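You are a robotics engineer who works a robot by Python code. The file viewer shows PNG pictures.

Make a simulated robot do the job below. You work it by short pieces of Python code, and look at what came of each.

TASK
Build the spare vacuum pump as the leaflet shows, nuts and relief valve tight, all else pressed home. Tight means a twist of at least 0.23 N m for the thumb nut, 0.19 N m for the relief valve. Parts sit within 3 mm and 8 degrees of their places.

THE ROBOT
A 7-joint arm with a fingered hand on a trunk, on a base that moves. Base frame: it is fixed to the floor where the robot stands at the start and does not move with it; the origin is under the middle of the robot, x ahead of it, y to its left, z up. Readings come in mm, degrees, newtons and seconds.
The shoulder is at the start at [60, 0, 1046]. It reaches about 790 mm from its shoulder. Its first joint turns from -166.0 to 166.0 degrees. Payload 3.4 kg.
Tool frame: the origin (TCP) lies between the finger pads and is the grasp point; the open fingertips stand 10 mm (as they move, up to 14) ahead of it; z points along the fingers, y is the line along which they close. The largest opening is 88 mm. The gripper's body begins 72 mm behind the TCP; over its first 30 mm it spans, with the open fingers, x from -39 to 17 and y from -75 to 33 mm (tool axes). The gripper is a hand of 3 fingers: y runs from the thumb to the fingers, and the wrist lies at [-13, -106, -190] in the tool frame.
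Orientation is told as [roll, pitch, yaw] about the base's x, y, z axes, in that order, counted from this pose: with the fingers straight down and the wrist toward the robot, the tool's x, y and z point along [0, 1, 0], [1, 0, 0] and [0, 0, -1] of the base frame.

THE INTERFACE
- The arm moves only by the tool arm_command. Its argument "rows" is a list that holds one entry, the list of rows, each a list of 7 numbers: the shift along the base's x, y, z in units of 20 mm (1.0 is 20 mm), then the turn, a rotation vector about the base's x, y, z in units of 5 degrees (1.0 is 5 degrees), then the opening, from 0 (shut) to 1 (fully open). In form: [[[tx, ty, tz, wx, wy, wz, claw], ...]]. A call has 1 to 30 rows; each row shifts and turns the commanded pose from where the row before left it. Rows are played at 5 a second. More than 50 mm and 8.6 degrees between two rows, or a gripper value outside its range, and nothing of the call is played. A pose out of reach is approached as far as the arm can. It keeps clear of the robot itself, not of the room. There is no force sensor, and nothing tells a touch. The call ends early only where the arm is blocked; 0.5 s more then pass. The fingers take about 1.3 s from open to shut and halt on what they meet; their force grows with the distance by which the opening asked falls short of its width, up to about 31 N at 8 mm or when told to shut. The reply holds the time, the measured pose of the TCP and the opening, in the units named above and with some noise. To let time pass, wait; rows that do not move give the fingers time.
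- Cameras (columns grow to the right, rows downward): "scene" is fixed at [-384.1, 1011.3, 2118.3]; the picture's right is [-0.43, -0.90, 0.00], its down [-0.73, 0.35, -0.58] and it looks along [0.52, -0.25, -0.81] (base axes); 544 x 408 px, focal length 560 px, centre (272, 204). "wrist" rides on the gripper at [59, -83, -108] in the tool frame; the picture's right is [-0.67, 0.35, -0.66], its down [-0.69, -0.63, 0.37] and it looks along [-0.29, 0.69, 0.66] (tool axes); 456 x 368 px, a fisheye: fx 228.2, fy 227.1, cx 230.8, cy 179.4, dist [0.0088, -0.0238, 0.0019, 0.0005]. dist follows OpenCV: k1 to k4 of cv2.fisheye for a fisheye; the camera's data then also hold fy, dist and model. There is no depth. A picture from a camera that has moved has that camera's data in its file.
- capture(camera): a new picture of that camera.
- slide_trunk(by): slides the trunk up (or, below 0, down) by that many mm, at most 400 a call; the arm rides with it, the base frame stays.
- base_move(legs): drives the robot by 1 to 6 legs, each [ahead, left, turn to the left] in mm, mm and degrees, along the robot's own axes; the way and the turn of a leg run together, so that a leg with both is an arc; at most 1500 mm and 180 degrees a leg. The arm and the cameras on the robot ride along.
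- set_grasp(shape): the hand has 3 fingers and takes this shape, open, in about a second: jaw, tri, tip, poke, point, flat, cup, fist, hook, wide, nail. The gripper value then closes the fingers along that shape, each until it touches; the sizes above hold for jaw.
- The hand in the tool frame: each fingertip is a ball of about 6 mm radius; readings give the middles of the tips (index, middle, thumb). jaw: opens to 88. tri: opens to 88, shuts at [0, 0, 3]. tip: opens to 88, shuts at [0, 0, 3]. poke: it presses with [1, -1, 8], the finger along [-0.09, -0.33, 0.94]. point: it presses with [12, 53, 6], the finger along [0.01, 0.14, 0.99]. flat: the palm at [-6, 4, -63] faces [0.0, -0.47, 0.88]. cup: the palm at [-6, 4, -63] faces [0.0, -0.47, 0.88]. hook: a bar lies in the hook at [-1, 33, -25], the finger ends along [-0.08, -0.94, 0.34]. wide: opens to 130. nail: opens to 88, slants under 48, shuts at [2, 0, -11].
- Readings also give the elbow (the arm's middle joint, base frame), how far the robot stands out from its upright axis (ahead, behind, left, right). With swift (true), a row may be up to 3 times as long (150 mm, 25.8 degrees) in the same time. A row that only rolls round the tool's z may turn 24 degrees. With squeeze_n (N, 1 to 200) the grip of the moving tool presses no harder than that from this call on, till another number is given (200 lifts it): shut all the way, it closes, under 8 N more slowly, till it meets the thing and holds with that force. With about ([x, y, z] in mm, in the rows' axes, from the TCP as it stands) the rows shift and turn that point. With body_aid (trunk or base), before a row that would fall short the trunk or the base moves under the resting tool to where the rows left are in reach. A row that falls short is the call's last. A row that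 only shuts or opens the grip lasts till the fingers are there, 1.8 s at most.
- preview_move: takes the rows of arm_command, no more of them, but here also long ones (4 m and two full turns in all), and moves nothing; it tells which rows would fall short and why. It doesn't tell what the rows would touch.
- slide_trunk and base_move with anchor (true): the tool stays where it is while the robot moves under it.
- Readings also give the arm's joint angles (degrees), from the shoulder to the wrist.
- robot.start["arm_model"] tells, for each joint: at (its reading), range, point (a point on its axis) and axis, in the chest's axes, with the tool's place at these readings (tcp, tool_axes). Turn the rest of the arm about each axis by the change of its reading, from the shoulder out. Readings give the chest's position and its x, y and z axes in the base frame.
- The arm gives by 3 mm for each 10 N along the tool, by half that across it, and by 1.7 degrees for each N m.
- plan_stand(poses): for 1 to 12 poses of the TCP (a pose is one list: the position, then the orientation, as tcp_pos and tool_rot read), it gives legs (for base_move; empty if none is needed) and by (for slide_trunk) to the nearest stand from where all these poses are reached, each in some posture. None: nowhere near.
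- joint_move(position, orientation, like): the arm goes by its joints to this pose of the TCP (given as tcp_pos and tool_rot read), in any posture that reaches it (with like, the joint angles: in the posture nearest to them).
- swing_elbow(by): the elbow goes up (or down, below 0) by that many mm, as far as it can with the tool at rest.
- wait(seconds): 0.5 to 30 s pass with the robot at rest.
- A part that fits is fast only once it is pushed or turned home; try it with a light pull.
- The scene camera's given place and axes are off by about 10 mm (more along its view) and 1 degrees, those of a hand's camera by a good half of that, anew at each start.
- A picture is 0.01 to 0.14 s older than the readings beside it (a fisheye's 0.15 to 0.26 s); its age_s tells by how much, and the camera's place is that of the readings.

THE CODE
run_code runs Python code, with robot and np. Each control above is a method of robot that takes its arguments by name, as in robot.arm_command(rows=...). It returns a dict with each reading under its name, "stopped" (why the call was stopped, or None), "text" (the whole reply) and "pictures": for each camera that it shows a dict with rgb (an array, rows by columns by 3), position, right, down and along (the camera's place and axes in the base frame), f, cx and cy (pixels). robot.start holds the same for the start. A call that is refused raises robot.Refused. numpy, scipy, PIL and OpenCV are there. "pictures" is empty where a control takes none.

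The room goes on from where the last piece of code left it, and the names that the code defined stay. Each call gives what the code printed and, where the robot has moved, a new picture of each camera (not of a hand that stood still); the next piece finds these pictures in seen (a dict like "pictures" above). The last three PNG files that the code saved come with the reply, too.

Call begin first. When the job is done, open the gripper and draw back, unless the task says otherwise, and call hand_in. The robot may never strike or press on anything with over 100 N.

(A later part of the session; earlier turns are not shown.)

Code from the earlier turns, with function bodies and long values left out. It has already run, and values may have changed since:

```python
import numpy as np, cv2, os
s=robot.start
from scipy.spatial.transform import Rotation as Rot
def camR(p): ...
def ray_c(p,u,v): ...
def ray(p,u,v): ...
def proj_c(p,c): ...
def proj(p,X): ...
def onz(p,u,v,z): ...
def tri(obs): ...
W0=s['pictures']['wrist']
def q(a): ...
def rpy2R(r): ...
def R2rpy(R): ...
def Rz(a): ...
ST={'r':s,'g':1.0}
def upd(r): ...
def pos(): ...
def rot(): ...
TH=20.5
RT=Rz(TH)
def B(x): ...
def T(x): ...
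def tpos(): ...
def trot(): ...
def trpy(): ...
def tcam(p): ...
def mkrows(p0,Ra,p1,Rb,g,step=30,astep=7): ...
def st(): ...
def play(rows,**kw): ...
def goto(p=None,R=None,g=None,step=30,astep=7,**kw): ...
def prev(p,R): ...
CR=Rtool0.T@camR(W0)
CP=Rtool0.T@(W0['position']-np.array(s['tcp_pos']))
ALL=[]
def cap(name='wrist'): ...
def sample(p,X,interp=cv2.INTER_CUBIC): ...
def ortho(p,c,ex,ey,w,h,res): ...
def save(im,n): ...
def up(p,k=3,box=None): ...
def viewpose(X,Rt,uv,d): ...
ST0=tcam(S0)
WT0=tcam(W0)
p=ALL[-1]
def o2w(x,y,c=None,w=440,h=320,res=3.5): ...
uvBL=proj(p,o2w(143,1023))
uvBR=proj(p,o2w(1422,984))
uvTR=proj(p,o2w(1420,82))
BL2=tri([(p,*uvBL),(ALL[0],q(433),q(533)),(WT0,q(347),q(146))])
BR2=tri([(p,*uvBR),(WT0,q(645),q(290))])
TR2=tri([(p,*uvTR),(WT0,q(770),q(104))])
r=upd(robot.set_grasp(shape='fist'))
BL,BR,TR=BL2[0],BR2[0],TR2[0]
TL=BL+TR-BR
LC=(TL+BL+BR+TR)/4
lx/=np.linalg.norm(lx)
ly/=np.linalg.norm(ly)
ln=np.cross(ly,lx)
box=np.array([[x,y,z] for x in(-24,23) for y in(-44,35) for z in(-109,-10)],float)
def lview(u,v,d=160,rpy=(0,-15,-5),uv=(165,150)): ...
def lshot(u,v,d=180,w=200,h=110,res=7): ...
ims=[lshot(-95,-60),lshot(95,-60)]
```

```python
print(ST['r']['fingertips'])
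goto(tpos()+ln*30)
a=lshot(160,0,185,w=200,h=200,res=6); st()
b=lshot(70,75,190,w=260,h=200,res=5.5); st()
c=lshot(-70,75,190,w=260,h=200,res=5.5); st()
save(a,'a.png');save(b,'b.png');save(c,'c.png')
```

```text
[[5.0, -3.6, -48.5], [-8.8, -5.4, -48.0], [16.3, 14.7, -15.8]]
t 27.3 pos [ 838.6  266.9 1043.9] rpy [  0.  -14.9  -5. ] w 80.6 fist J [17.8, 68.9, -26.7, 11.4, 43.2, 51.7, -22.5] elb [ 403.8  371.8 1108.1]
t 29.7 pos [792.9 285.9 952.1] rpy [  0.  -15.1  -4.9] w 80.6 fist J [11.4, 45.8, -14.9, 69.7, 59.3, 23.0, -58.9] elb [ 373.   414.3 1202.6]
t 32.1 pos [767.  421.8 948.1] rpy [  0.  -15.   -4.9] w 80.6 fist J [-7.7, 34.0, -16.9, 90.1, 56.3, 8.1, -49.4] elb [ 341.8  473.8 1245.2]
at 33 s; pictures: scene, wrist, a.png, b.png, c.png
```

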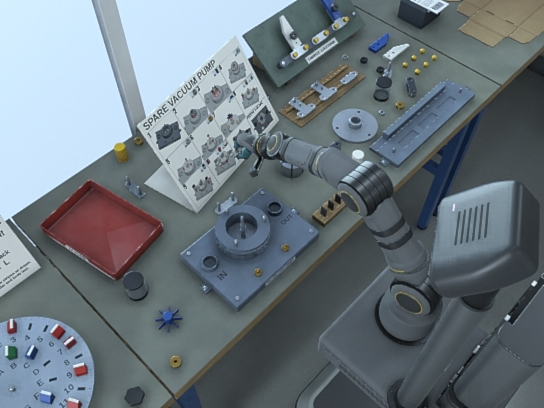

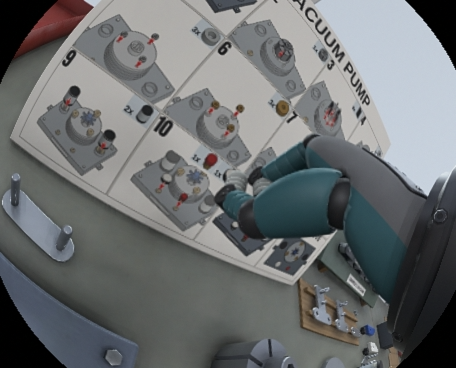

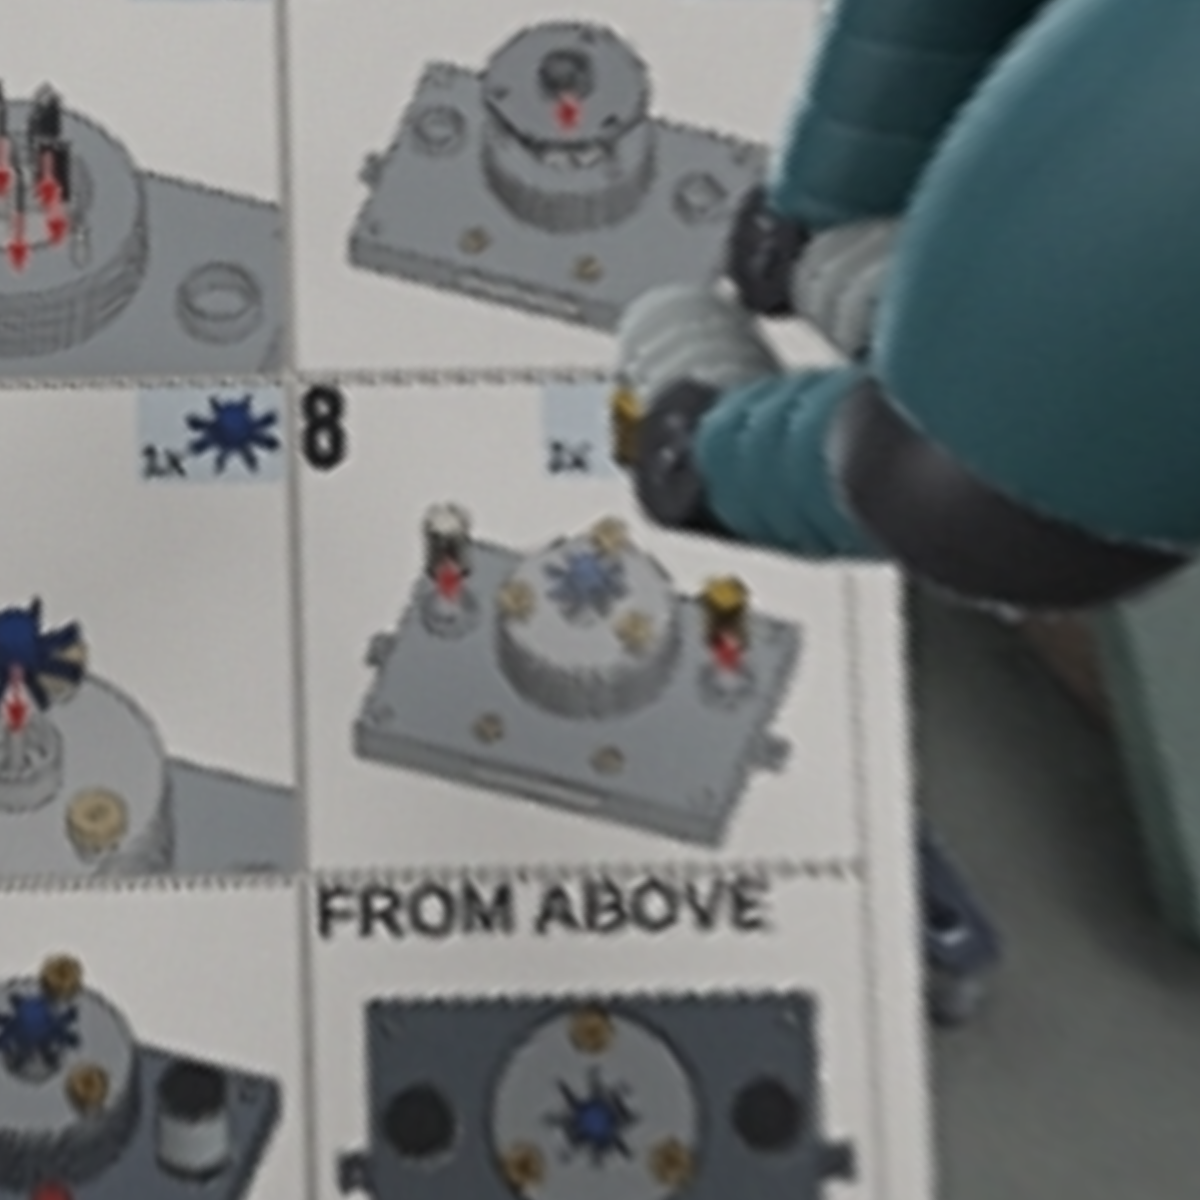

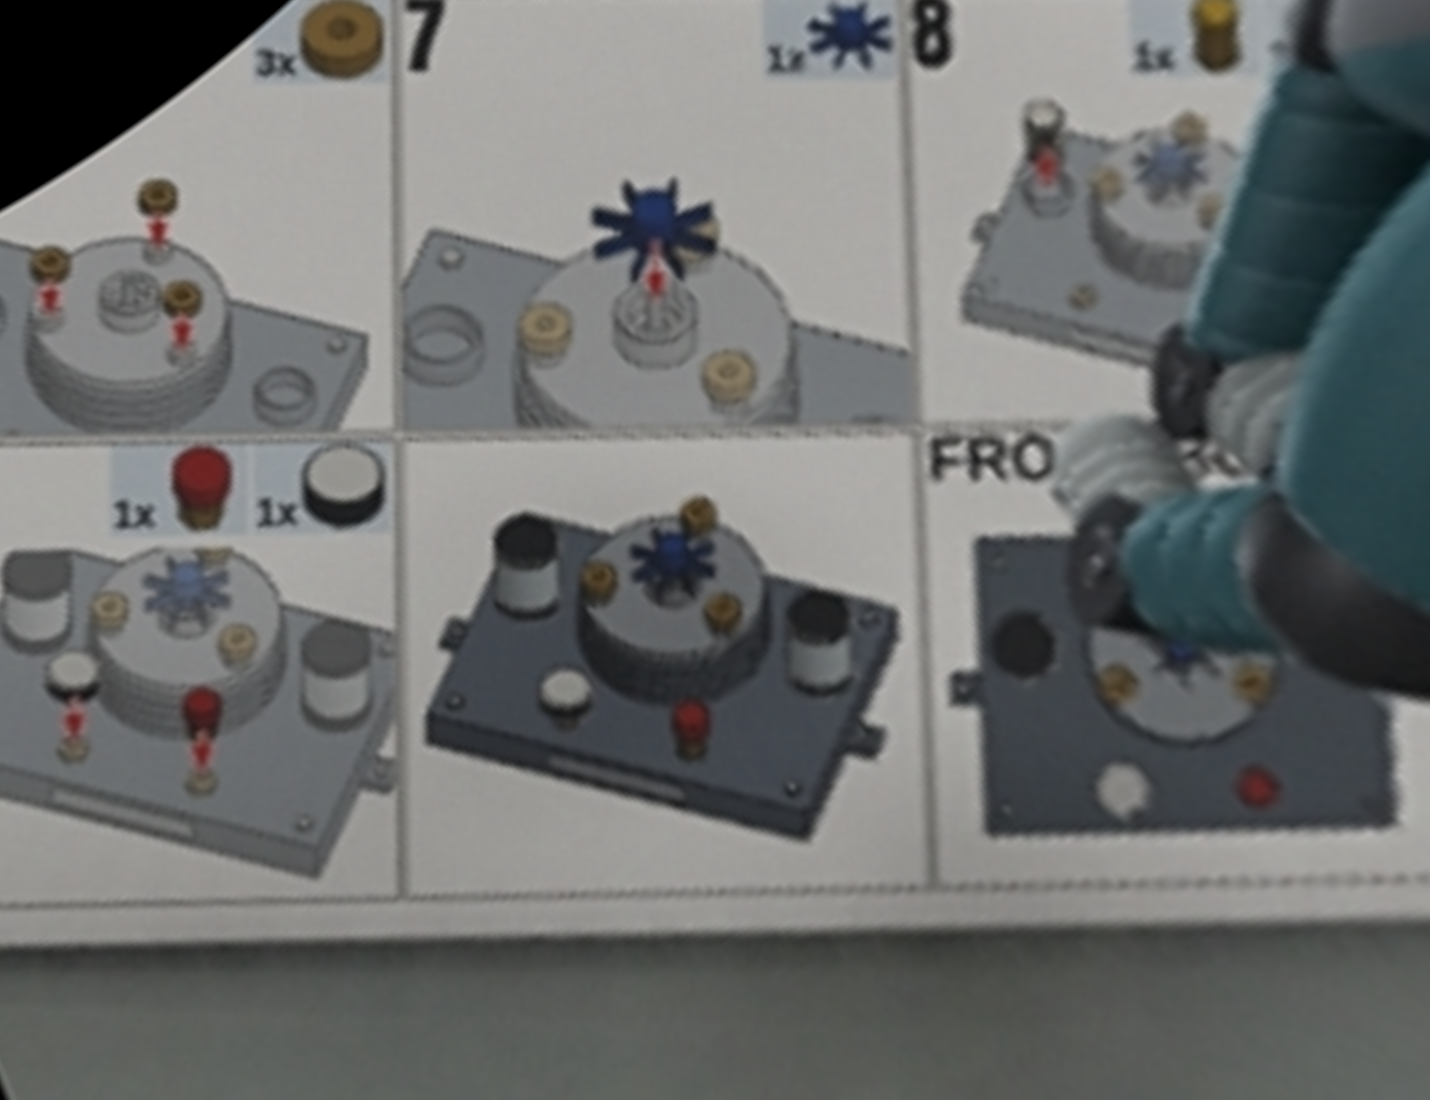

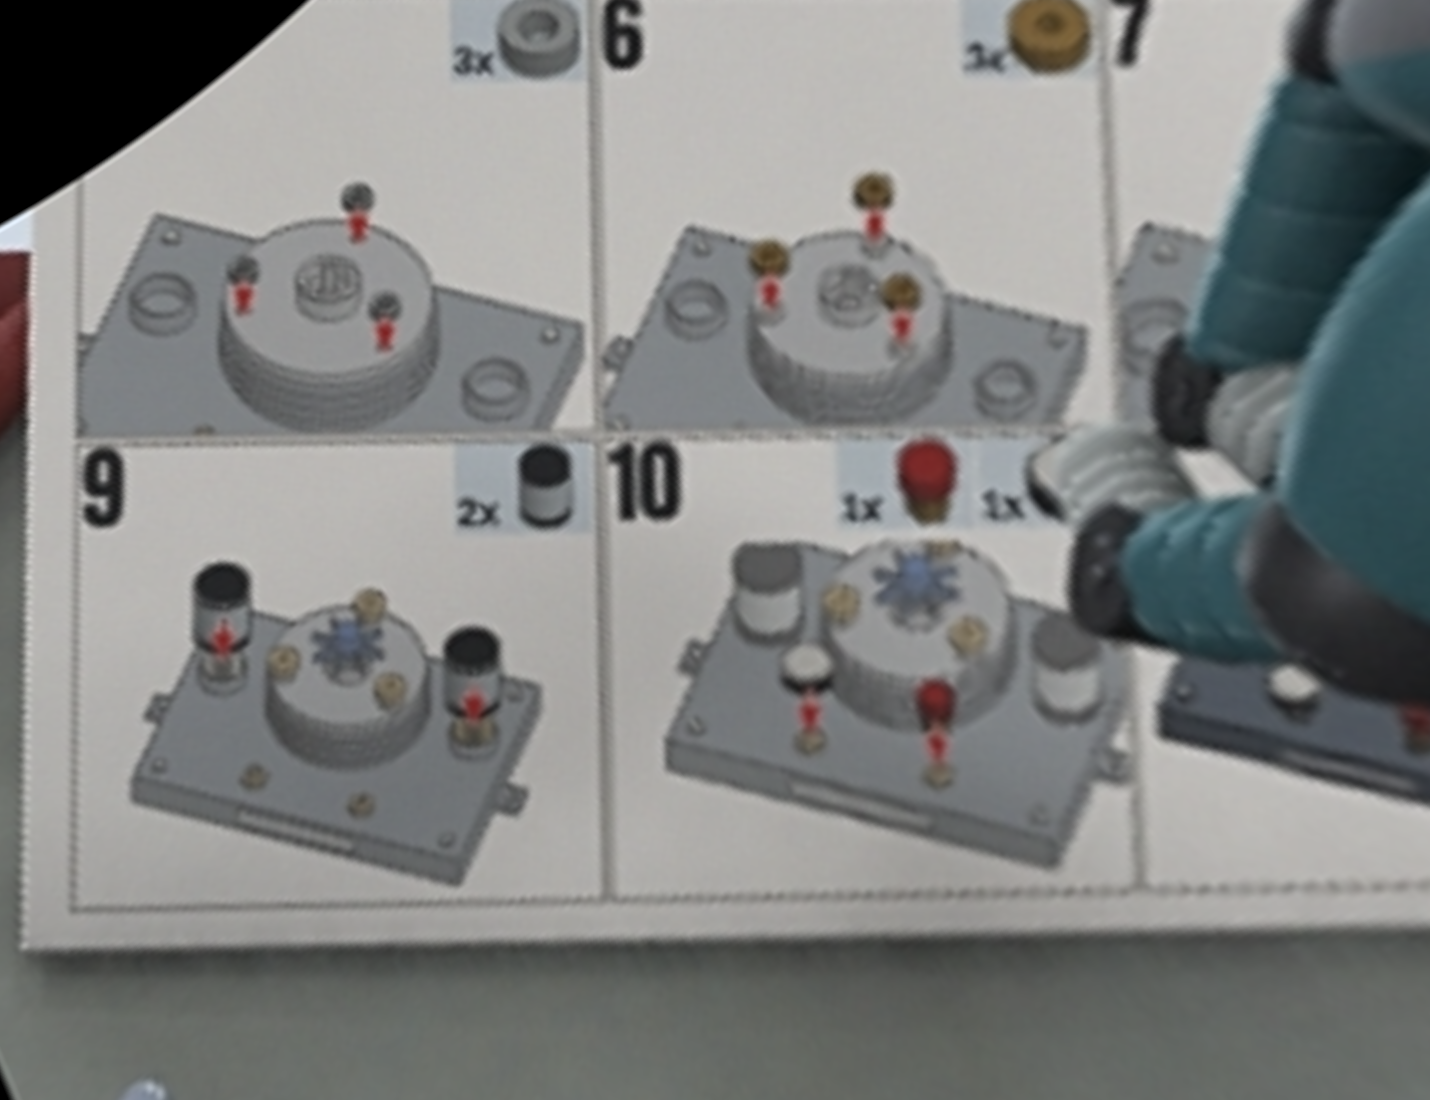

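```python
goto(tpos()+ln*80); goto([680,450,1200],(0,-10,-10)); 
print(prev([760,740,1230],(0,-10,-40))['text'])
goto([680,720,1220],(0,-10,-20)); goto([750,740,1220],(0,-10,-40)); st()
robot.wait(seconds=0.5); p=cap(); save(up(p),'a.png')
```

```text
would fall short: row 2, 3 (row 2: the arm is stretched; short by 42.0 mm and 4.0 degrees; no clear posture reaches the last pose from here; it does with the base 141.0 mm ahead and 141.0 to the left; with body_aid the robot looks for a place from which the rows are in reach)
fingertips at the last pose, as now bent (base frame): [[445.0, 967.0, 1278.0], [439.0, 954.0, 1276.0], [472.0, 971.0, 1248.0]]
t 39.9 pos [ 680.9  691.2 1218. ] rpy [ -0.1  -9.9 -19. ] w 80.6 fist J [-40.2, 48.9, -46.9, 12.1, 7.2, 87.8, 39.7] elb [ 343.4  580.7 1198.2]
at 40 s; pictures: scene, wrist, a.png
```

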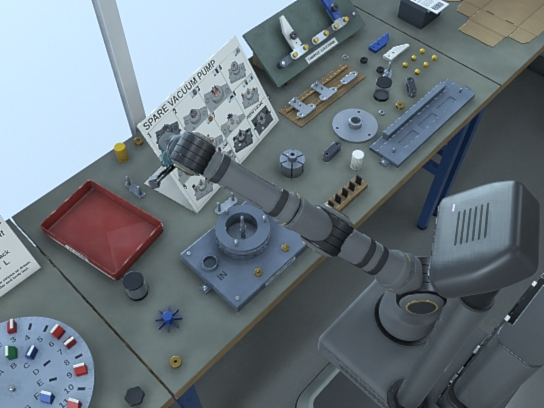

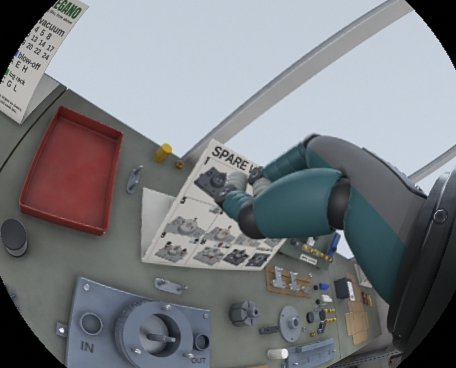

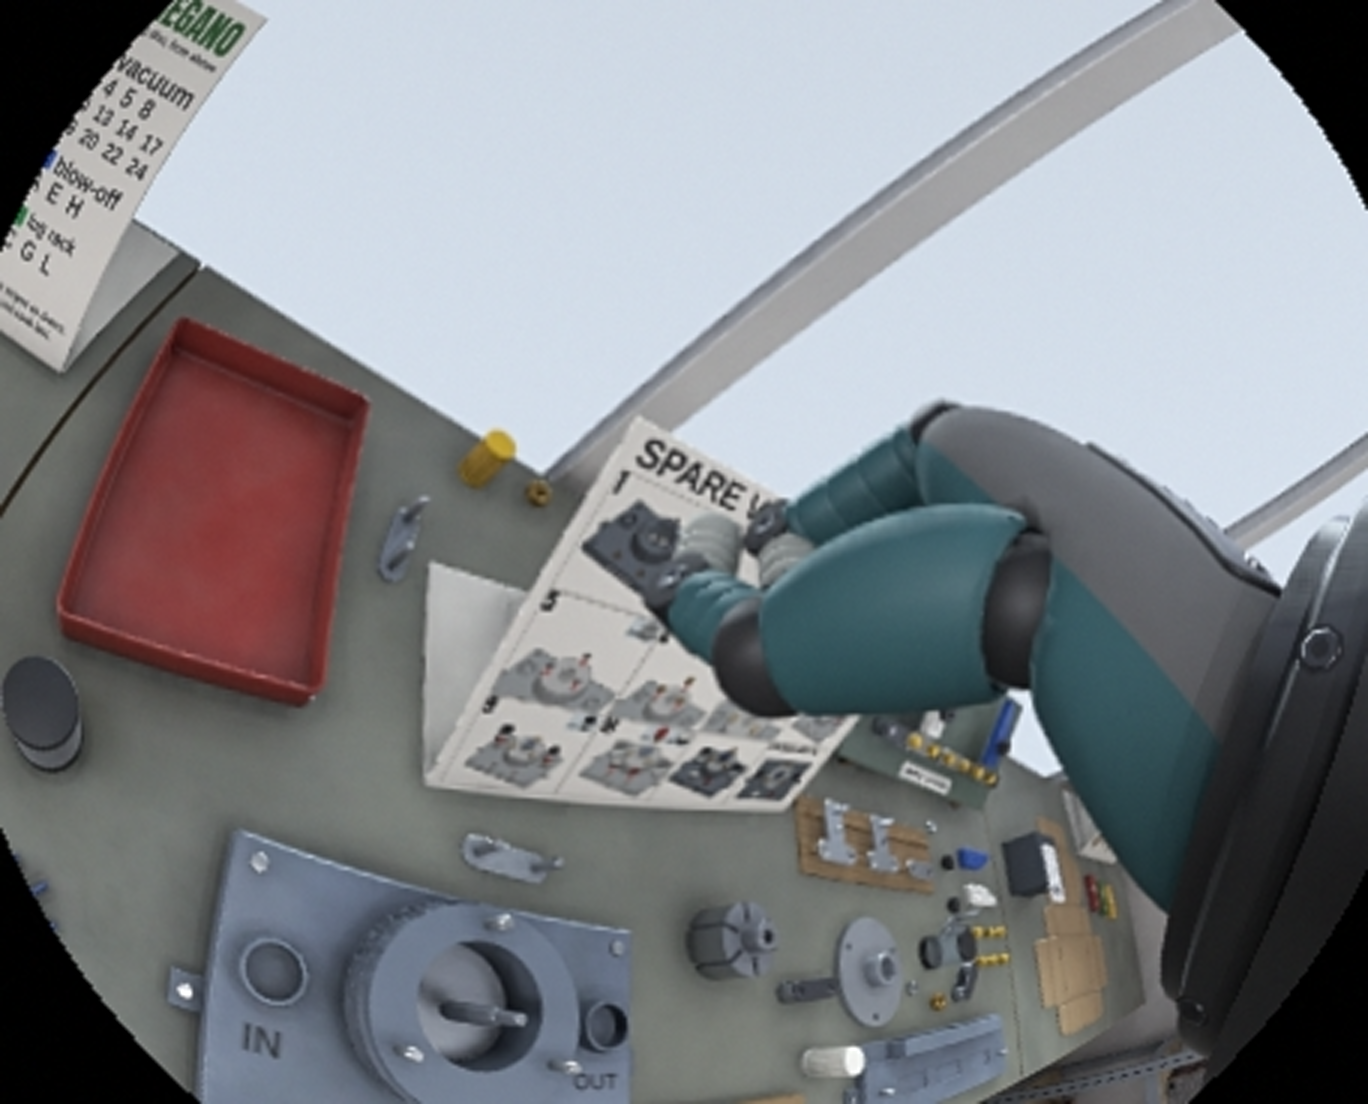

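```python
r=ST['r']; print(r['text'])
Sc=tcam(seen['scene'])
for z in (750,800,850,900): print(z,onz(Sc,388,262,z),onz(Sc,319,340,z))
goto([560,600,1200],(0,0,0)); goto([470,480,1150],(0,25,0)); st()
robot.wait(seconds=0.5); p=cap(); save(up(p),'a.png')
```

```text
time: 39.9
tcp_pos: [395.7, 885.9, 1218.0]
tool_rot: [-0.1, -9.9, 1.5]
grip_width: 80.6
shape: fist
fingertips: [[5.0, -3.6, -48.5], [-8.8, -5.4, -48.0], [16.3, 14.7, -15.8]]
joint angles: [-40.2, 48.9, -46.9, 12.1, 7.2, 87.8, 39.7]
elbow: [118.3, 664.2, 1198.2]
out of reach, approached as far as the arm can: row 1 (row 1: the arm is stretched; short by 28.0 mm and 7.0 degrees)
joints allow a turn about the tool's z of: [0.0, 0.0]
trunk travel left (down, up): [-518.0, 72.0]
robot x, y, heading: [-58.8, 469.8, 20.8]
stands out: [601.0, 278.0, 345.0, 277.0]
chest position: [-61.6, 471.0, 1044.5]
chest axes: [[0.9353, 0.3538, 0.0001], [-0.3538, 0.9353, -0.0011], [-0.0005, 0.001, 1.0]]
750 [299.3 295.5 750. ] [288.4 601.7 750. ]
800 [288.2 324.3 800. ] [277.6 619.3 800. ]
850 [277. 353. 850.] [266.9 636.8 850. ]
900 [265.9 381.7 900. ] [256.1 654.4 900. ]
t 44.9 pos [ 470.6  482.1 1147. ] rpy [ 0.5 25.1 -0.1] w 80.6 fist J [-74.9, -25.5, -53.0, 97.4, -24.4, 86.9, 22.1] elb [ 169.1  364.9 1289.5]
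at 45 s; pictures: scene, wrist, a.png
```

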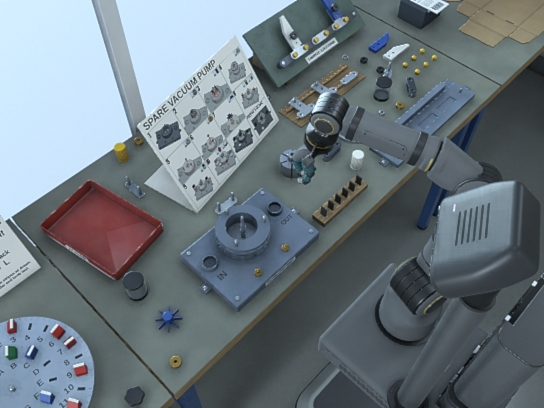

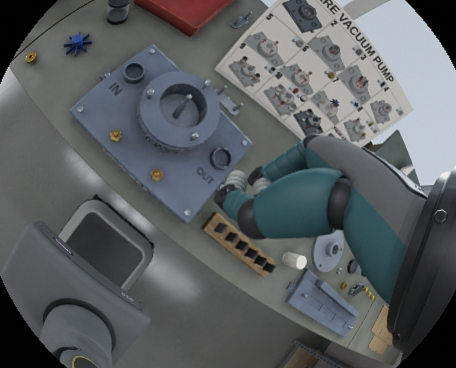

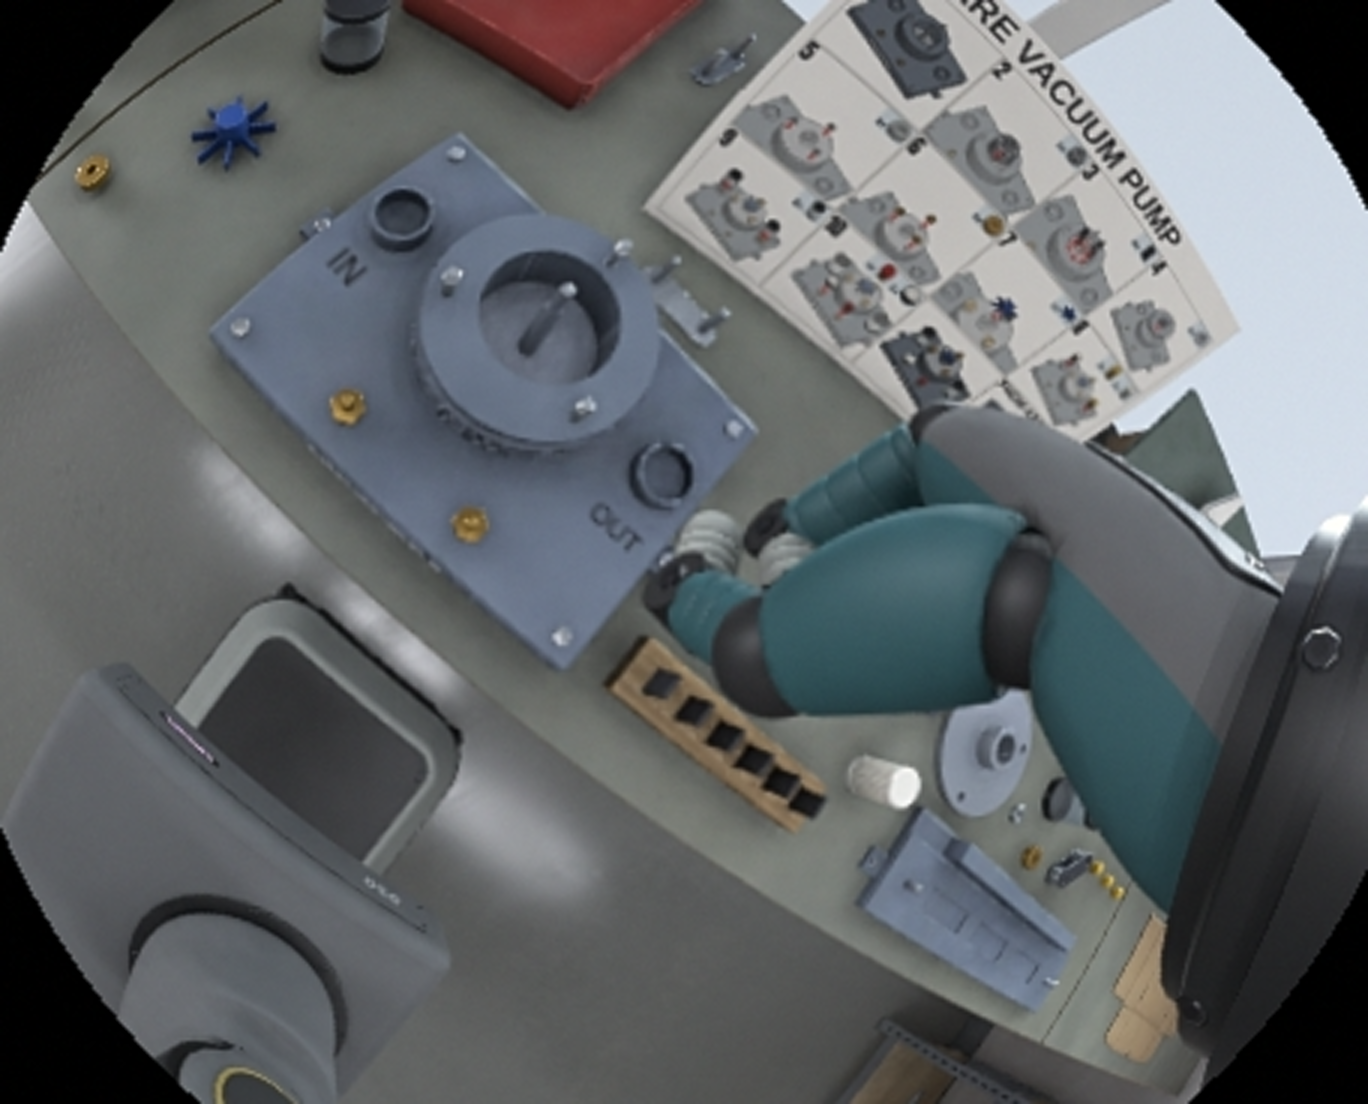

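```python
p=ALL[-1]; p7=ALL[-2]; Sc=tcam(seen['scene'])
print('shelf',tri([(Sc,388,262),(p,q(450),q(960))]),tri([(Sc,319,340),(p,q(95),q(670))]))
print('yellow top',tri([(ST0,q(360),q(440)),(p7,q(499),q(444))]),'nut2',tri([(ST0,q(415),q(420)),(p7,q(539),q(492))]))
print(onz(p7,q(539),q(492),872),onz(p7,q(475),q(473),863))
def bpose(P,rpy):
    R=RT@rpy2R(rpy); return [*map(float,B(P)),*map(float,R2rpy(R))]
for rpy in [(0,0,0),(0,-20,0),(0,-40,0),(0,-60,0)]:
    print(rpy,robot.plan_stand(poses=[bpose([1048,620,890],rpy)])['text'])
```

```text
shelf (array([274.3, 356.2, 861.3]), array([2.9, 2.9])) (array([268.7, 642.8, 856.6]), array([4.9, 4.9]))
yellow top (array([975.2, 652.3, 990.3]), array([6.3, 6.3])) nut2 (array([1012.8,  580.3,  932. ]), array([8.7, 8.7]))
[1078.8  559.   872. ] [1063.9  625.9  863. ]
(0, 0, 0) legs: [[375.0, 150.0, 0.0], [0.0, 0.0, 15.0]]
by: -200.0
(0, -20, 0) legs: [[300.0, 75.0, 0.0]]
by: -200.0
(0, -40, 0) legs: [[300.0, 0.0, 0.0]]
by: -200.0
(0, -60, 0) legs: [[225.0, 75.0, 0.0]]
by: -200.0
at 45 s; pictures: scene, wrist
```

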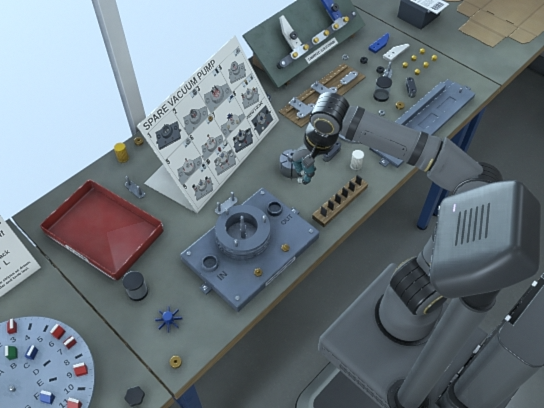

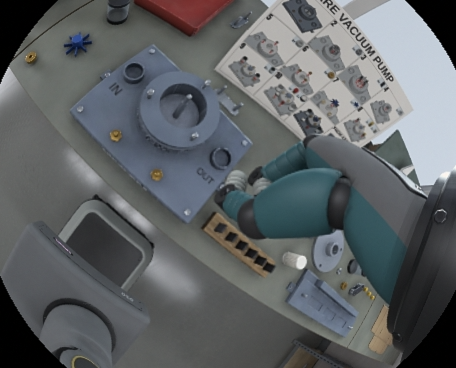

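```python
def azi(p,u,v):
    o,d=ray(p,u,v); return o[:2],d[:2]/np.linalg.norm(d[:2])
def inter(ls):
    A=np.zeros((2,2));b=np.zeros(2)
    for o,d in ls: M=np.eye(2)-np.outer(d,d);A+=M;b+=M@o
    return np.linalg.solve(A,b)
print(inter([azi(ST0,q(355),q(150)),azi(p7,q(800),q(275)),azi(ALL[1],213,10),azi(ALL[0],q(1000),q(170))]))
print(inter([azi(p7,q(800),q(275)),azi(ALL[1],213,10)]),inter([azi(p7,q(800),q(275)),azi(WT0,q(1100),q(205))]))
print([onz(p7,q(u),q(v),863) for u,v in[(203,266),(400,385),(545,476)]])
goto([470,600,1150],(0,0,40)); 
r=upd(robot.base_move(legs=[[-200,0,0]])); st()
print(prev([250,750,1000],(0,0,60))['text'])
```

```text
[1147.4  504.9]
[1182.4  510.7] [-2110.7  2046.2]
[array([1101.6,  961.3,  863. ]), array([1112.1,  729.1,  863. ]), array([1114. ,  551.7,  863. ])]
t 49.1 pos [ 274.3  596.7 1152.3] rpy [-0.3  0.3 40.4] w 80.6 fist J [-84.7, -39.6, -41.9, 111.3, -29.5, 62.8, 6.1] elb [ -22.8  314.6 1261.8]
every row is in reach
fingertips at the last pose, as now bent (base frame): [[-35.0, 787.0, 1049.0], [-21.0, 784.0, 1048.0], [-44.0, 808.0, 1016.0]]
at 49 s; pictures: scene, wrist
```

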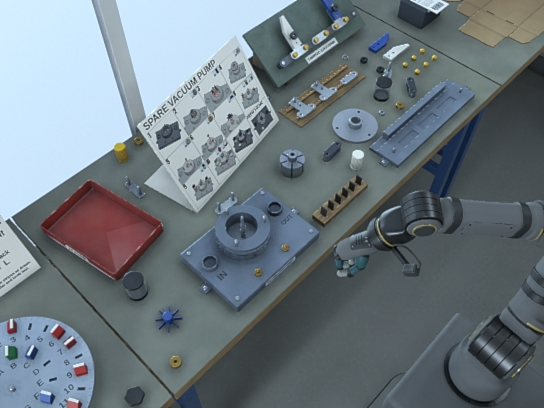

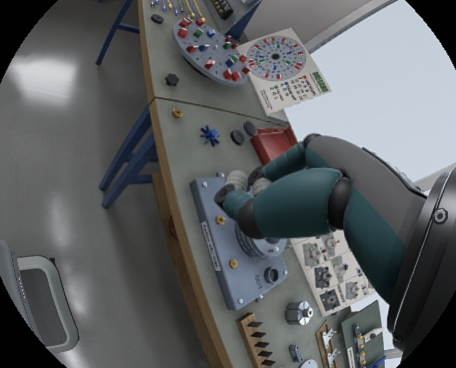

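```python
goto([200,780,1100],(0,0,0)); goto([200,780,980],(0,-20,-20)); st()
r=upd(robot.slide_trunk(by=-280)); st()
robot.wait(seconds=0.5); p=cap(); save(up(p),'a.png')
print(prev(tpos(),(0,-10,-75))['text'])
```

```text
t 52.7 pos [202.4 779.3 981.2] rpy [  0.2 -20.4 -20. ] w 80.6 fist J [-80.3, 15.4, -2.0, 112.6, -58.3, 76.2, 126.7] elb [ -11.4  563.2 1286.5]
t 56.6 pos [201.8 779.3 701.4] rpy [  0.1 -20.4 -20. ] w 80.6 fist J [-84.1, 15.6, -6.1, 112.4, -57.4, 75.5, 126.1] elb [ -12.4  564.7 1006.2]
every row is in reach
fingertips at the last pose, as now bent (base frame): [[-87.0, 814.0, 748.0], [-99.0, 806.0, 747.0], [-63.0, 801.0, 719.0]]
at 57 s; pictures: scene, wrist, a.png
```

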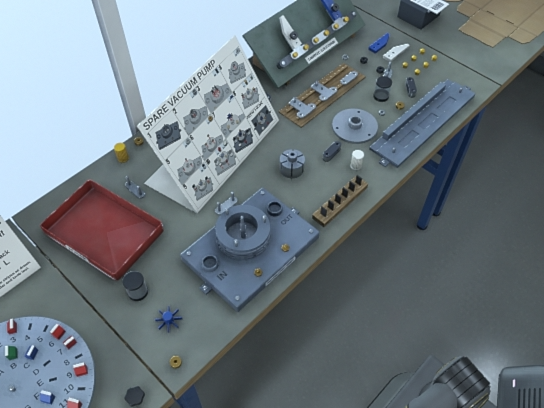

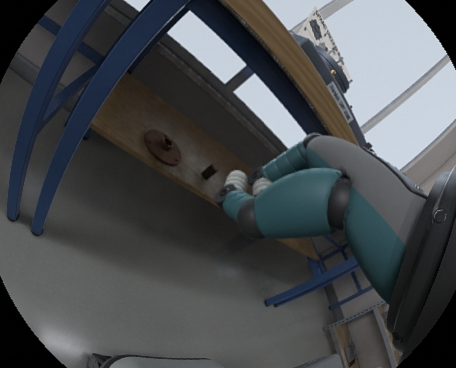

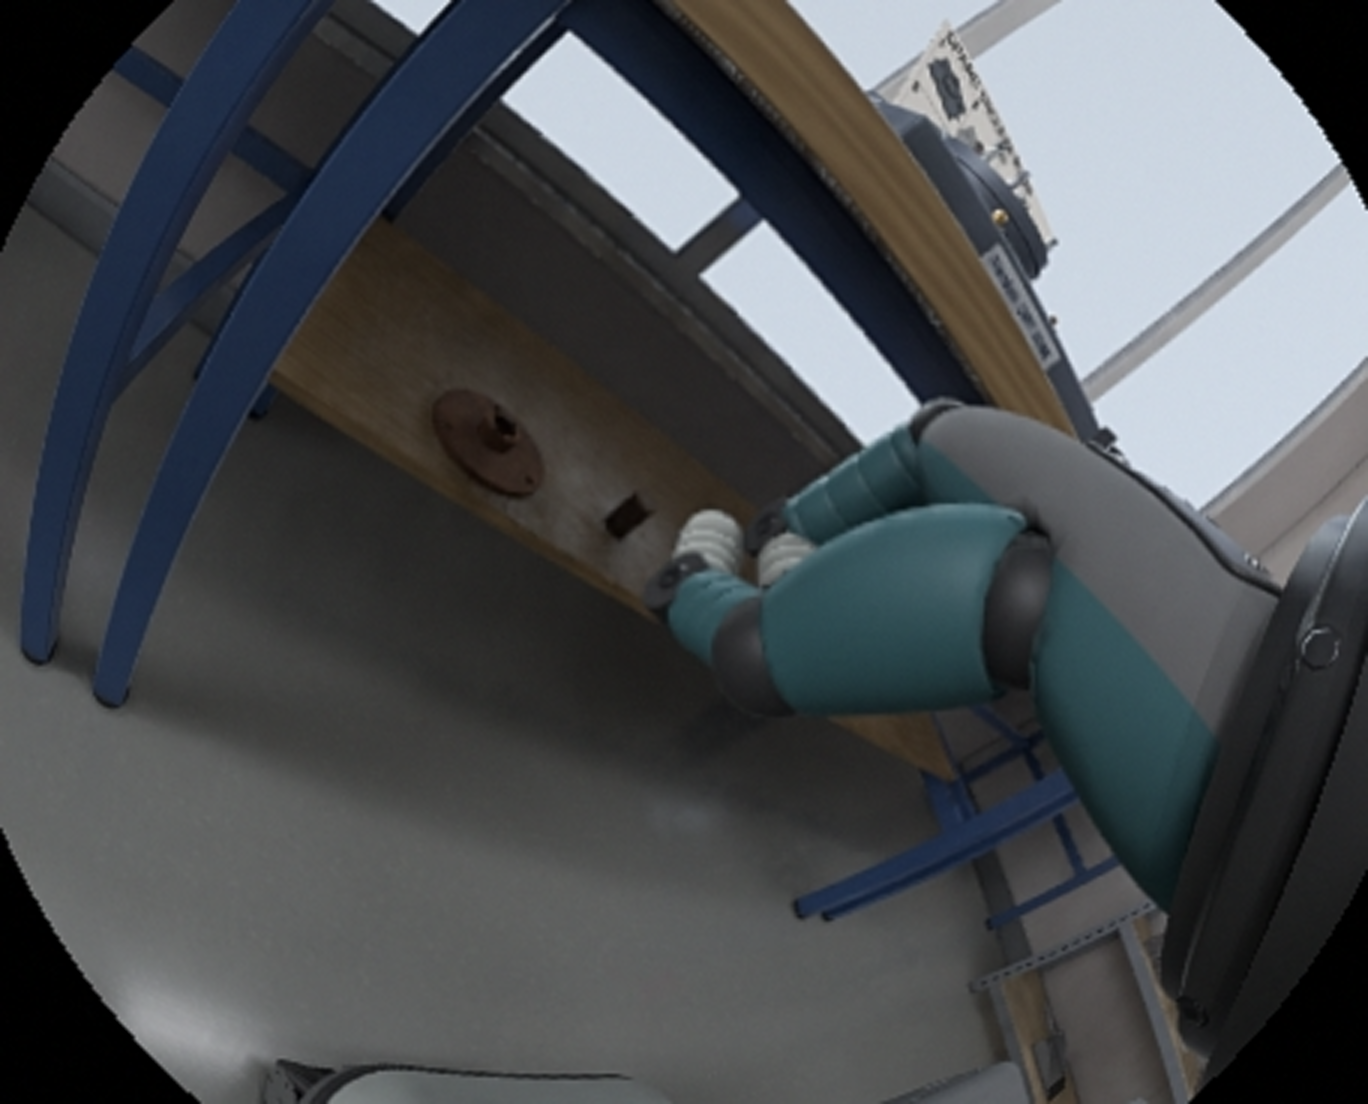

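```python
pU=ALL[-1]
goto(None,(0,-10,-75)); st(); robot.wait(seconds=0.5); p=cap(); save(up(p),'a.png')
print(prev([230,800,650],(0,10,-100))['text'])
```

```text
t 59.3 pos [201.9 778.9 701.1] rpy [  0.3 -10.1 -75. ] w 80.6 fist J [-74.3, 36.4, -10.1, 76.0, -23.4, 104.8, 141.0] elb [ 24.5 636.2 953.5]
every row is in reach
fingertips at the last pose, as now bent (base frame): [[-59.0, 827.0, 699.0], [-73.0, 825.0, 698.0], [-45.0, 816.0, 663.0]]
at 60 s; pictures: scene, wrist, a.png
```

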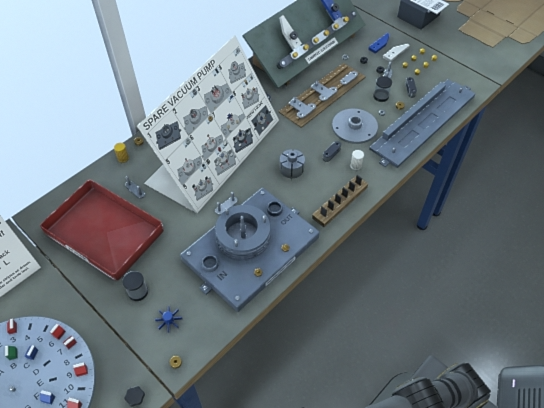

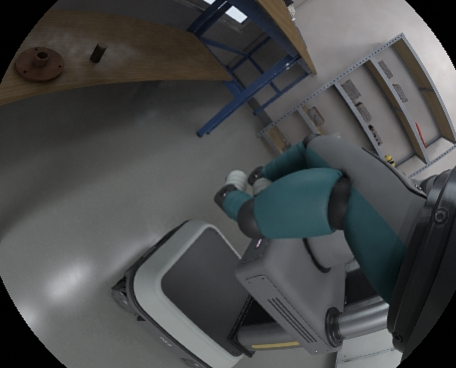

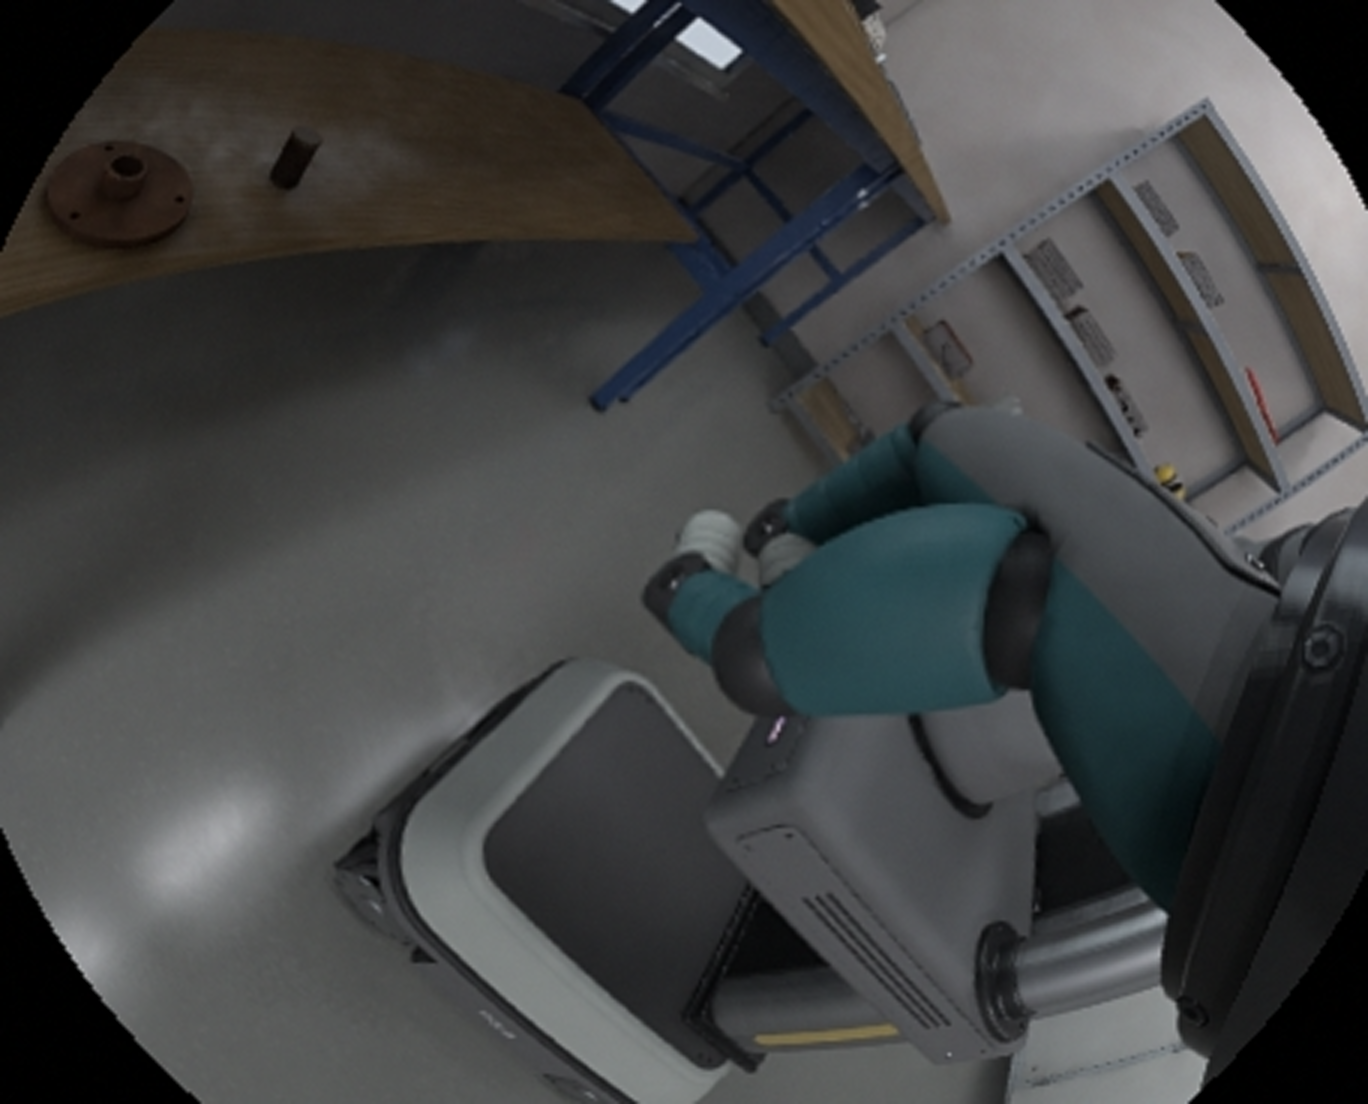

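```python
p=ALL[-1]; r=ST['r']; print(T(r['chest position']))
def onplane(p,u,v,ax,val):
    o,d=ray(p,u,v); return o+d*(val-o[ax])/d[ax]
for n,(u,v) in dict(topc=(797,800),botc=(707,820),rearbot=(935,1060),reartop=(1025,1045)).items(): print(n,onplane(p,q(u),q(v),1,603),onplane(p,q(u),q(v),0,72))
for n,(u,v) in dict(tabletop=(900,135),tablebot=(850,165),apronbot=(790,240),).items(): print(n,onplane(pU,q(u),q(v),0,410),onplane(pU,q(u),q(v),0,450))
print('legs',onz(pU,q(112),q(705),0),onz(pU,q(38),q(660),0),onz(pU,q(800),q(912),0))
print('rusty',tri([(pU,q(503),q(422)),(p,q(126),q(165))]))
AM=s['arm_model']; JA=np.array(AM['at']); JP=np.array(AM['point']); JX=np.array(AM['axis']); JX/=np.linalg.norm(JX,axis=1)[:,None]; JR=np.array(AM['range'])
def fk(J):
    R=np.eye(3); t=np.zeros(3); pts=[];ax=[]
    for i in range(7):
        pts.append(R@JP[i]+t); ax.append(R@JX[i])
        Ri=Rot.from_rotvec(JX[i]*np.radians(J[i]-JA[i])).as_matrix()
        t=t+R@(JP[i]-Ri@JP[i]); R=R@Ri
    return R@np.array(AM['tcp'])+t, R@np.array(AM['tool_axes']).T, np.array(pts),np.array(ax)
def chest():
    r=ST['r']; return T(r['chest position']), RT.T@np.array(r['chest axes']).T
c,C=chest(); a,b,pts,ax=fk(r['joint angles']); print(c+C@a,tpos(),R2rpy(C@b),trpy())
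a,b,pts,ax=fk([0,90,0,2,0,0,0]); print(pts,a,b.round(2))
goto(None,(0,-10,-20)); r=upd(robot.slide_trunk(by=280)); goto([250,700,1180],(0,-10,-20)); st()
```

```text
[-88.4 463.3 765. ]
topc [ 51.7 603.  565.4] [ 72.  634.8 590.8]
botc [ 57.6 603.  497.1] [ 72.  626.3 521.2]
rearbot [-270.1  603.   501.1] [ 72.  797.6 700. ]
reartop [-269.   603.   584.6] [ 72.  797.4 726.8]
tabletop [410.  754.1 846.2] [450.  738.  855.8]
tablebot [410.  757.3 818.5] [450.  741.6 824.4]
apronbot [410.  746.9 774.7] [450.  729.9 774.6]
legs [471.5 903.   -0. ] [ 471.5 1009.1    0. ] [ 500.1 -404.3    0. ]
rusty (array([689.4, 686.6, 457.9]), array([0.3, 0.3]))
[203.5 779.4 702. ] [201.9 778.9 701.1] [  0.1  -9.9 -74.9] [  0.3 -10.1 -75. ]
[[  61.    -1.1 -153.2]
 [  61.2   -1.2    0.3]
 [ 139.3   -1.2    0.2]
 [ 321.5   -1.2  -34.3]
 [ 422.1   -1.2   -3.6]
 [ 633.1   -1.2  -11.2]
 [ 703.2   -1.2  -13.8]] [847.3  11.6 -48.6] [[-0.   0.6  0.8]
 [ 1.  -0.   0. ]
 [ 0.   0.8 -0.6]]
t 68.0 pos [ 250.6  700.4 1179.2] rpy [ -0.1  -9.9 -19.9] w 80.6 fist J [-71.0, -7.5, -8.6, 95.6, -47.6, 86.0, 83.6] elb [ -22.7  461.  1301.9]
at 68 s; pictures: scene, wrist
```

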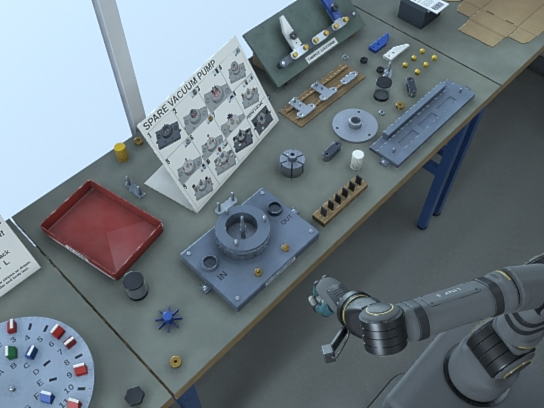

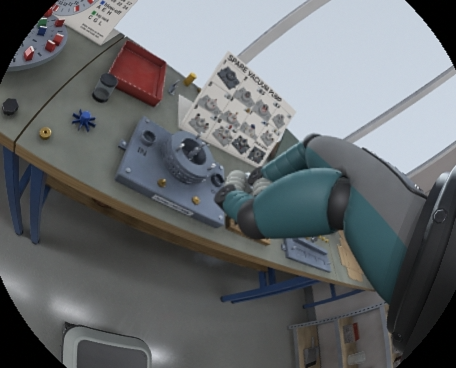

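```python
def basepos(): 
    r=ST['r']; x=r['robot x, y, heading']; t=T([x[0],x[1],0]); return np.array([t[0],t[1],x[2]-TH])
def drive(a,b,h=0,**kw):
    c=basepos(); d=Rz(-c[2])@np.array([a-c[0],b-c[1],0]); legs=[[float(d[0]),float(d[1]),0]]
    if abs(h-c[2])>1: legs.append([0,0,float(h-c[2])])
    r=upd(robot.base_move(legs=legs,**kw)); print('base',basepos(),r['stands out'] if 'stands out' in r else ''); return r
goto([300,620,1200],(0,-10,-20)); drive(200,560); st()
for P,rp in [([860,760,1180],(0,-30,-20)),([880,740,1180],(0,-35,-10)),([900,700,1200],(0,-40,0)),([840,760,1200],(20,-30,0))]:
    print(P,rp,prev(P,rp)['text'][:200])
```

```text
base [196.7 558.8   0.2] [414.0, 280.0, 275.0, 279.0]
t 71.5 pos [ 584.6  722.  1199.8] rpy [  0.2 -10.1 -19.9] w 80.6 fist J [-67.6, -15.5, -18.2, 99.3, -49.1, 79.1, 72.2] elb [ 254.1  518.8 1303.7]
[860, 760, 1180] (0, -30, -20) every row is in reach
fingertips at the last pose, as now bent (base frame): [[512.0, 1017.0, 1221.0], [512.0, 1003.0, 1219.0], [545.0, 1029.0, 1201.0]]
[880, 740, 1180] (0, -35, -10) every row is in reach
fingertips at the last pose, as now bent (base frame): [[534.0, 1000.0, 1218.0], [536.0, 986.0, 1217.0], [566.0, 1018.0, 1202.0]]
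[900, 700, 1200] (0, -40, 0) every row is in reach
fingertips at the last pose, as now bent (base frame): [[565.0, 963.0, 1235.0], [569.0, 950.0, 1234.0], [594.0, 987.0, 1222.0]]
[840, 760, 1200] (20, -30, 0) every row is in reach
fingertips at the last pose, as now bent (base frame): [[500.0, 984.0, 1239.0], [506.0, 973.0, 1234.0], [520.0, 1016.0, 1226.0]]
at 72 s; pictures: scene, wrist
```

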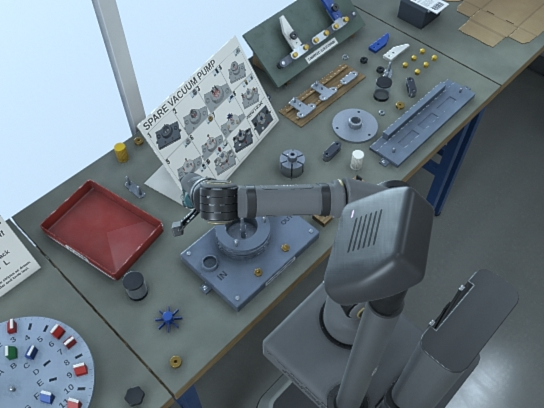

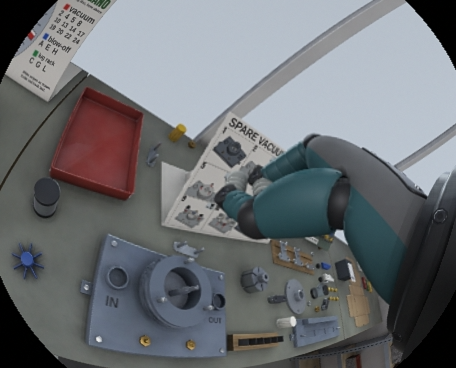

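```python
from scipy.optimize import least_squares
def ik(P,R,J0=None,ch=None):
    c,C=ch if ch is not None else chest(); R=rpy2R(R) if np.ndim(R)==1 else R
    Pl=C.T@(np.asarray(P,float)-c); Rl=C.T@R
    J=np.array(ST['r']['joint angles'] if J0 is None else J0,float)
    for it in range(60):
        a,b,pts,ax=fk(J); e=np.r_[Pl-a,200*Rot.from_matrix(Rl@b.T).as_rotvec()]
        if np.linalg.norm(e)<0.3: break
        Jm=np.r_[np.cross(ax,a-pts).T,200*ax.T]
        free=np.ones(7,bool)
        for _ in range(2):
            Jf=Jm*free; d=np.degrees(Jf.T@np.linalg.solve(Jf@Jf.T+100*np.eye(6),e))
            bad=((J<=JR[:,0]+1e-6)&(d<0))|((J>=JR[:,1]-1e-6)&(d>0))
            if not bad.any(): break
            free&=~bad
        d*=min(1,15/np.abs(d).max()); J=np.clip(J+d,JR[:,0],JR[:,1])
    return J,np.linalg.norm(e),c+pts@C.T
WR=np.array([-13,-106,-190.])
c,C=chest(); sh=c+C@np.array([61,0,0]); print(sh)
res=[]
tg=np.array([1030,480,865.])
for roll in range(-90,91,15):
  for pit in range(-60,1,10):
    for yaw in range(-80,21,10):
        R=rpy2R((roll,pit,yaw))
        wr=np.array([0,770,1130.]); wr[0]=sh[0]+np.sqrt(560**2-(wr[1]-sh[1])**2-(wr[2]-sh[2])**2)
        P=wr-R@WR; cam=P+R@CP; uv=proj_c(W0,(R@CR).T@(tg-cam))
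        if 60<uv[0]<200 and 50<uv[1]<300: res.append((cam[0]+0.3*cam[1],roll,pit,yaw,P,cam,uv))
res.sort(key=lambda x:-x[0])
for x in res[:12]: print(x[1:],ik(x[4],x[1:4])[:2])
```

```text
[ 257.9  561.2 1046.1]
(15, -40, -50, array([ 944.6,  658.8, 1060.1]), array([ 877. ,  785.8, 1100.2]), array([184.9, 287.4])) (array([-33.3,  62.7, -32. ,  39.8, -52.6,  50.9, 101.7]), np.float64(0.1040505011951916))
(30, -40, -70, array([ 933.1,  634.6, 1077.1]), array([ 881.8,  768.2, 1119.9]), array([171.6, 293.4])) (array([-33. ,  62.5, -31.1,  39.9, -57.4,  59.5, 116.8]), np.float64(0.17316319701285654))
(30, -30, -70, array([ 929. ,  645.8, 1046.1]), array([ 881. ,  770.4, 1113.2]), array([191.1, 254.8])) (array([-32.9,  62.4, -30.7,  39.9, -47.1,  58.4, 115.3]), np.float64(0.13977765389650026))
(15, -40, -60, array([ 922.7,  630.3, 1060.1]), array([ 878.1,  767.1, 1100.2]), array([150.5, 269.4])) (array([-33.1,  62.6, -31.5,  39.8, -52.8,  60.8, 103.8]), np.float64(0.08372271519384047))
(0, -40, -30, array([ 953.3,  679.6, 1052.6]), array([ 868.1,  798.3, 1083.6]), array([188.2, 298.8])) (array([-33.3,  62.7, -32. ,  39.8, -50.6,  43.3,  87.1]), np.float64(0.09630517617051125))
(15, -30, -60, array([ 915.1,  643.4, 1027. ]), array([ 875.1,  772.3, 1090.9]), array([175.6, 230.7])) (array([-32.9,  62.5, -30.9,  39.8, -42.2,  60.4, 100.5]), np.float64(0.08165180491249154))
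(0, -40, -40, array([ 934.8,  649.3, 1052.6]), array([ 871.5,  781. , 1083.6]), array([159.5, 273.3])) (array([-33.3,  62.7, -32.1,  39.8, -50.9,  53. ,  89.6]), np.float64(0.06496695366874436))
(30, -10, -80, array([898.3, 658.6, 992.8]), array([ 878. ,  759.2, 1101.4]), array([191.1, 170.8])) (array([-32.4,  62.2, -29.3,  39.9, -28.9,  65.2, 118.9]), np.float64(0.13085211800588317))
(30, -20, -80, array([ 902.1,  637.1, 1017.7]), array([ 878.7,  754.7, 1106.9]), array([172.6, 209.3])) (array([-32.6,  62.2, -29.7,  39.9, -38.3,  66.7, 118.8]), np.float64(0.16613111848287443))
(30, -30, -80, array([ 905. ,  620.2, 1046.1]), array([ 879.4,  751.3, 1113.2]), array([153.3, 247.3])) (array([-32.7,  62.3, -30.1,  39.9, -47.8,  68.1, 118.5]), np.float64(0.18520357143135327))
(30, -40, -80, array([ 907.1,  608.4, 1077.1]), array([ 879.8,  748.9, 1119.9]), array([133.2, 284.4])) (array([-32.8,  62.3, -30.3,  39.9, -57.3,  69.5, 118. ]), np.float64(0.18569863089576705))
(0, -50, -50, array([ 918. ,  614.7, 1089.1]), array([ 876.4,  758. , 1096.5]), array([100.5, 286.2])) (array([-33.4,  62.7, -32.3,  39.7, -61.7,  63.4,  96.7]), np.float64(0.040562445276655874))
at 72 s; pictures: none, as the robot has not moved
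```

```python
R=rpy2R((15,-30,-45)); wr=np.array([0,850,1150.]); wr[0]=sh[0]+np.sqrt(560**2-(wr[1]-sh[1])**2-(wr[2]-sh[2])**2)
P=wr-R@WR; print(P,P+R@CP, prev(P,R)['text'])
goto([740,800,1150],(10,-20,-35)); goto(P,R,step=20); st(); robot.wait(seconds=0.5); p=cap(); save(up(p),'a.png')
```

```text
[ 898.6  765.  1047. ] [ 826.6  879.3 1110.9] every row is in reach
fingertips at the last pose, as now bent (base frame): [[546.0, 1035.0, 1087.0], [542.0, 1022.0, 1083.0], [582.0, 1041.0, 1072.0]]
t 76.5 pos [ 898.1  765.3 1046.3] rpy [ 14.9 -29.9 -45.1] w 80.6 fist J [-40.7, 59.2, -25.7, 40.2, -46.1, 57.1, 97.1] elb [ 446.3  705.2 1152.6]
at 77 s; pictures: scene, wrist, a.png
```

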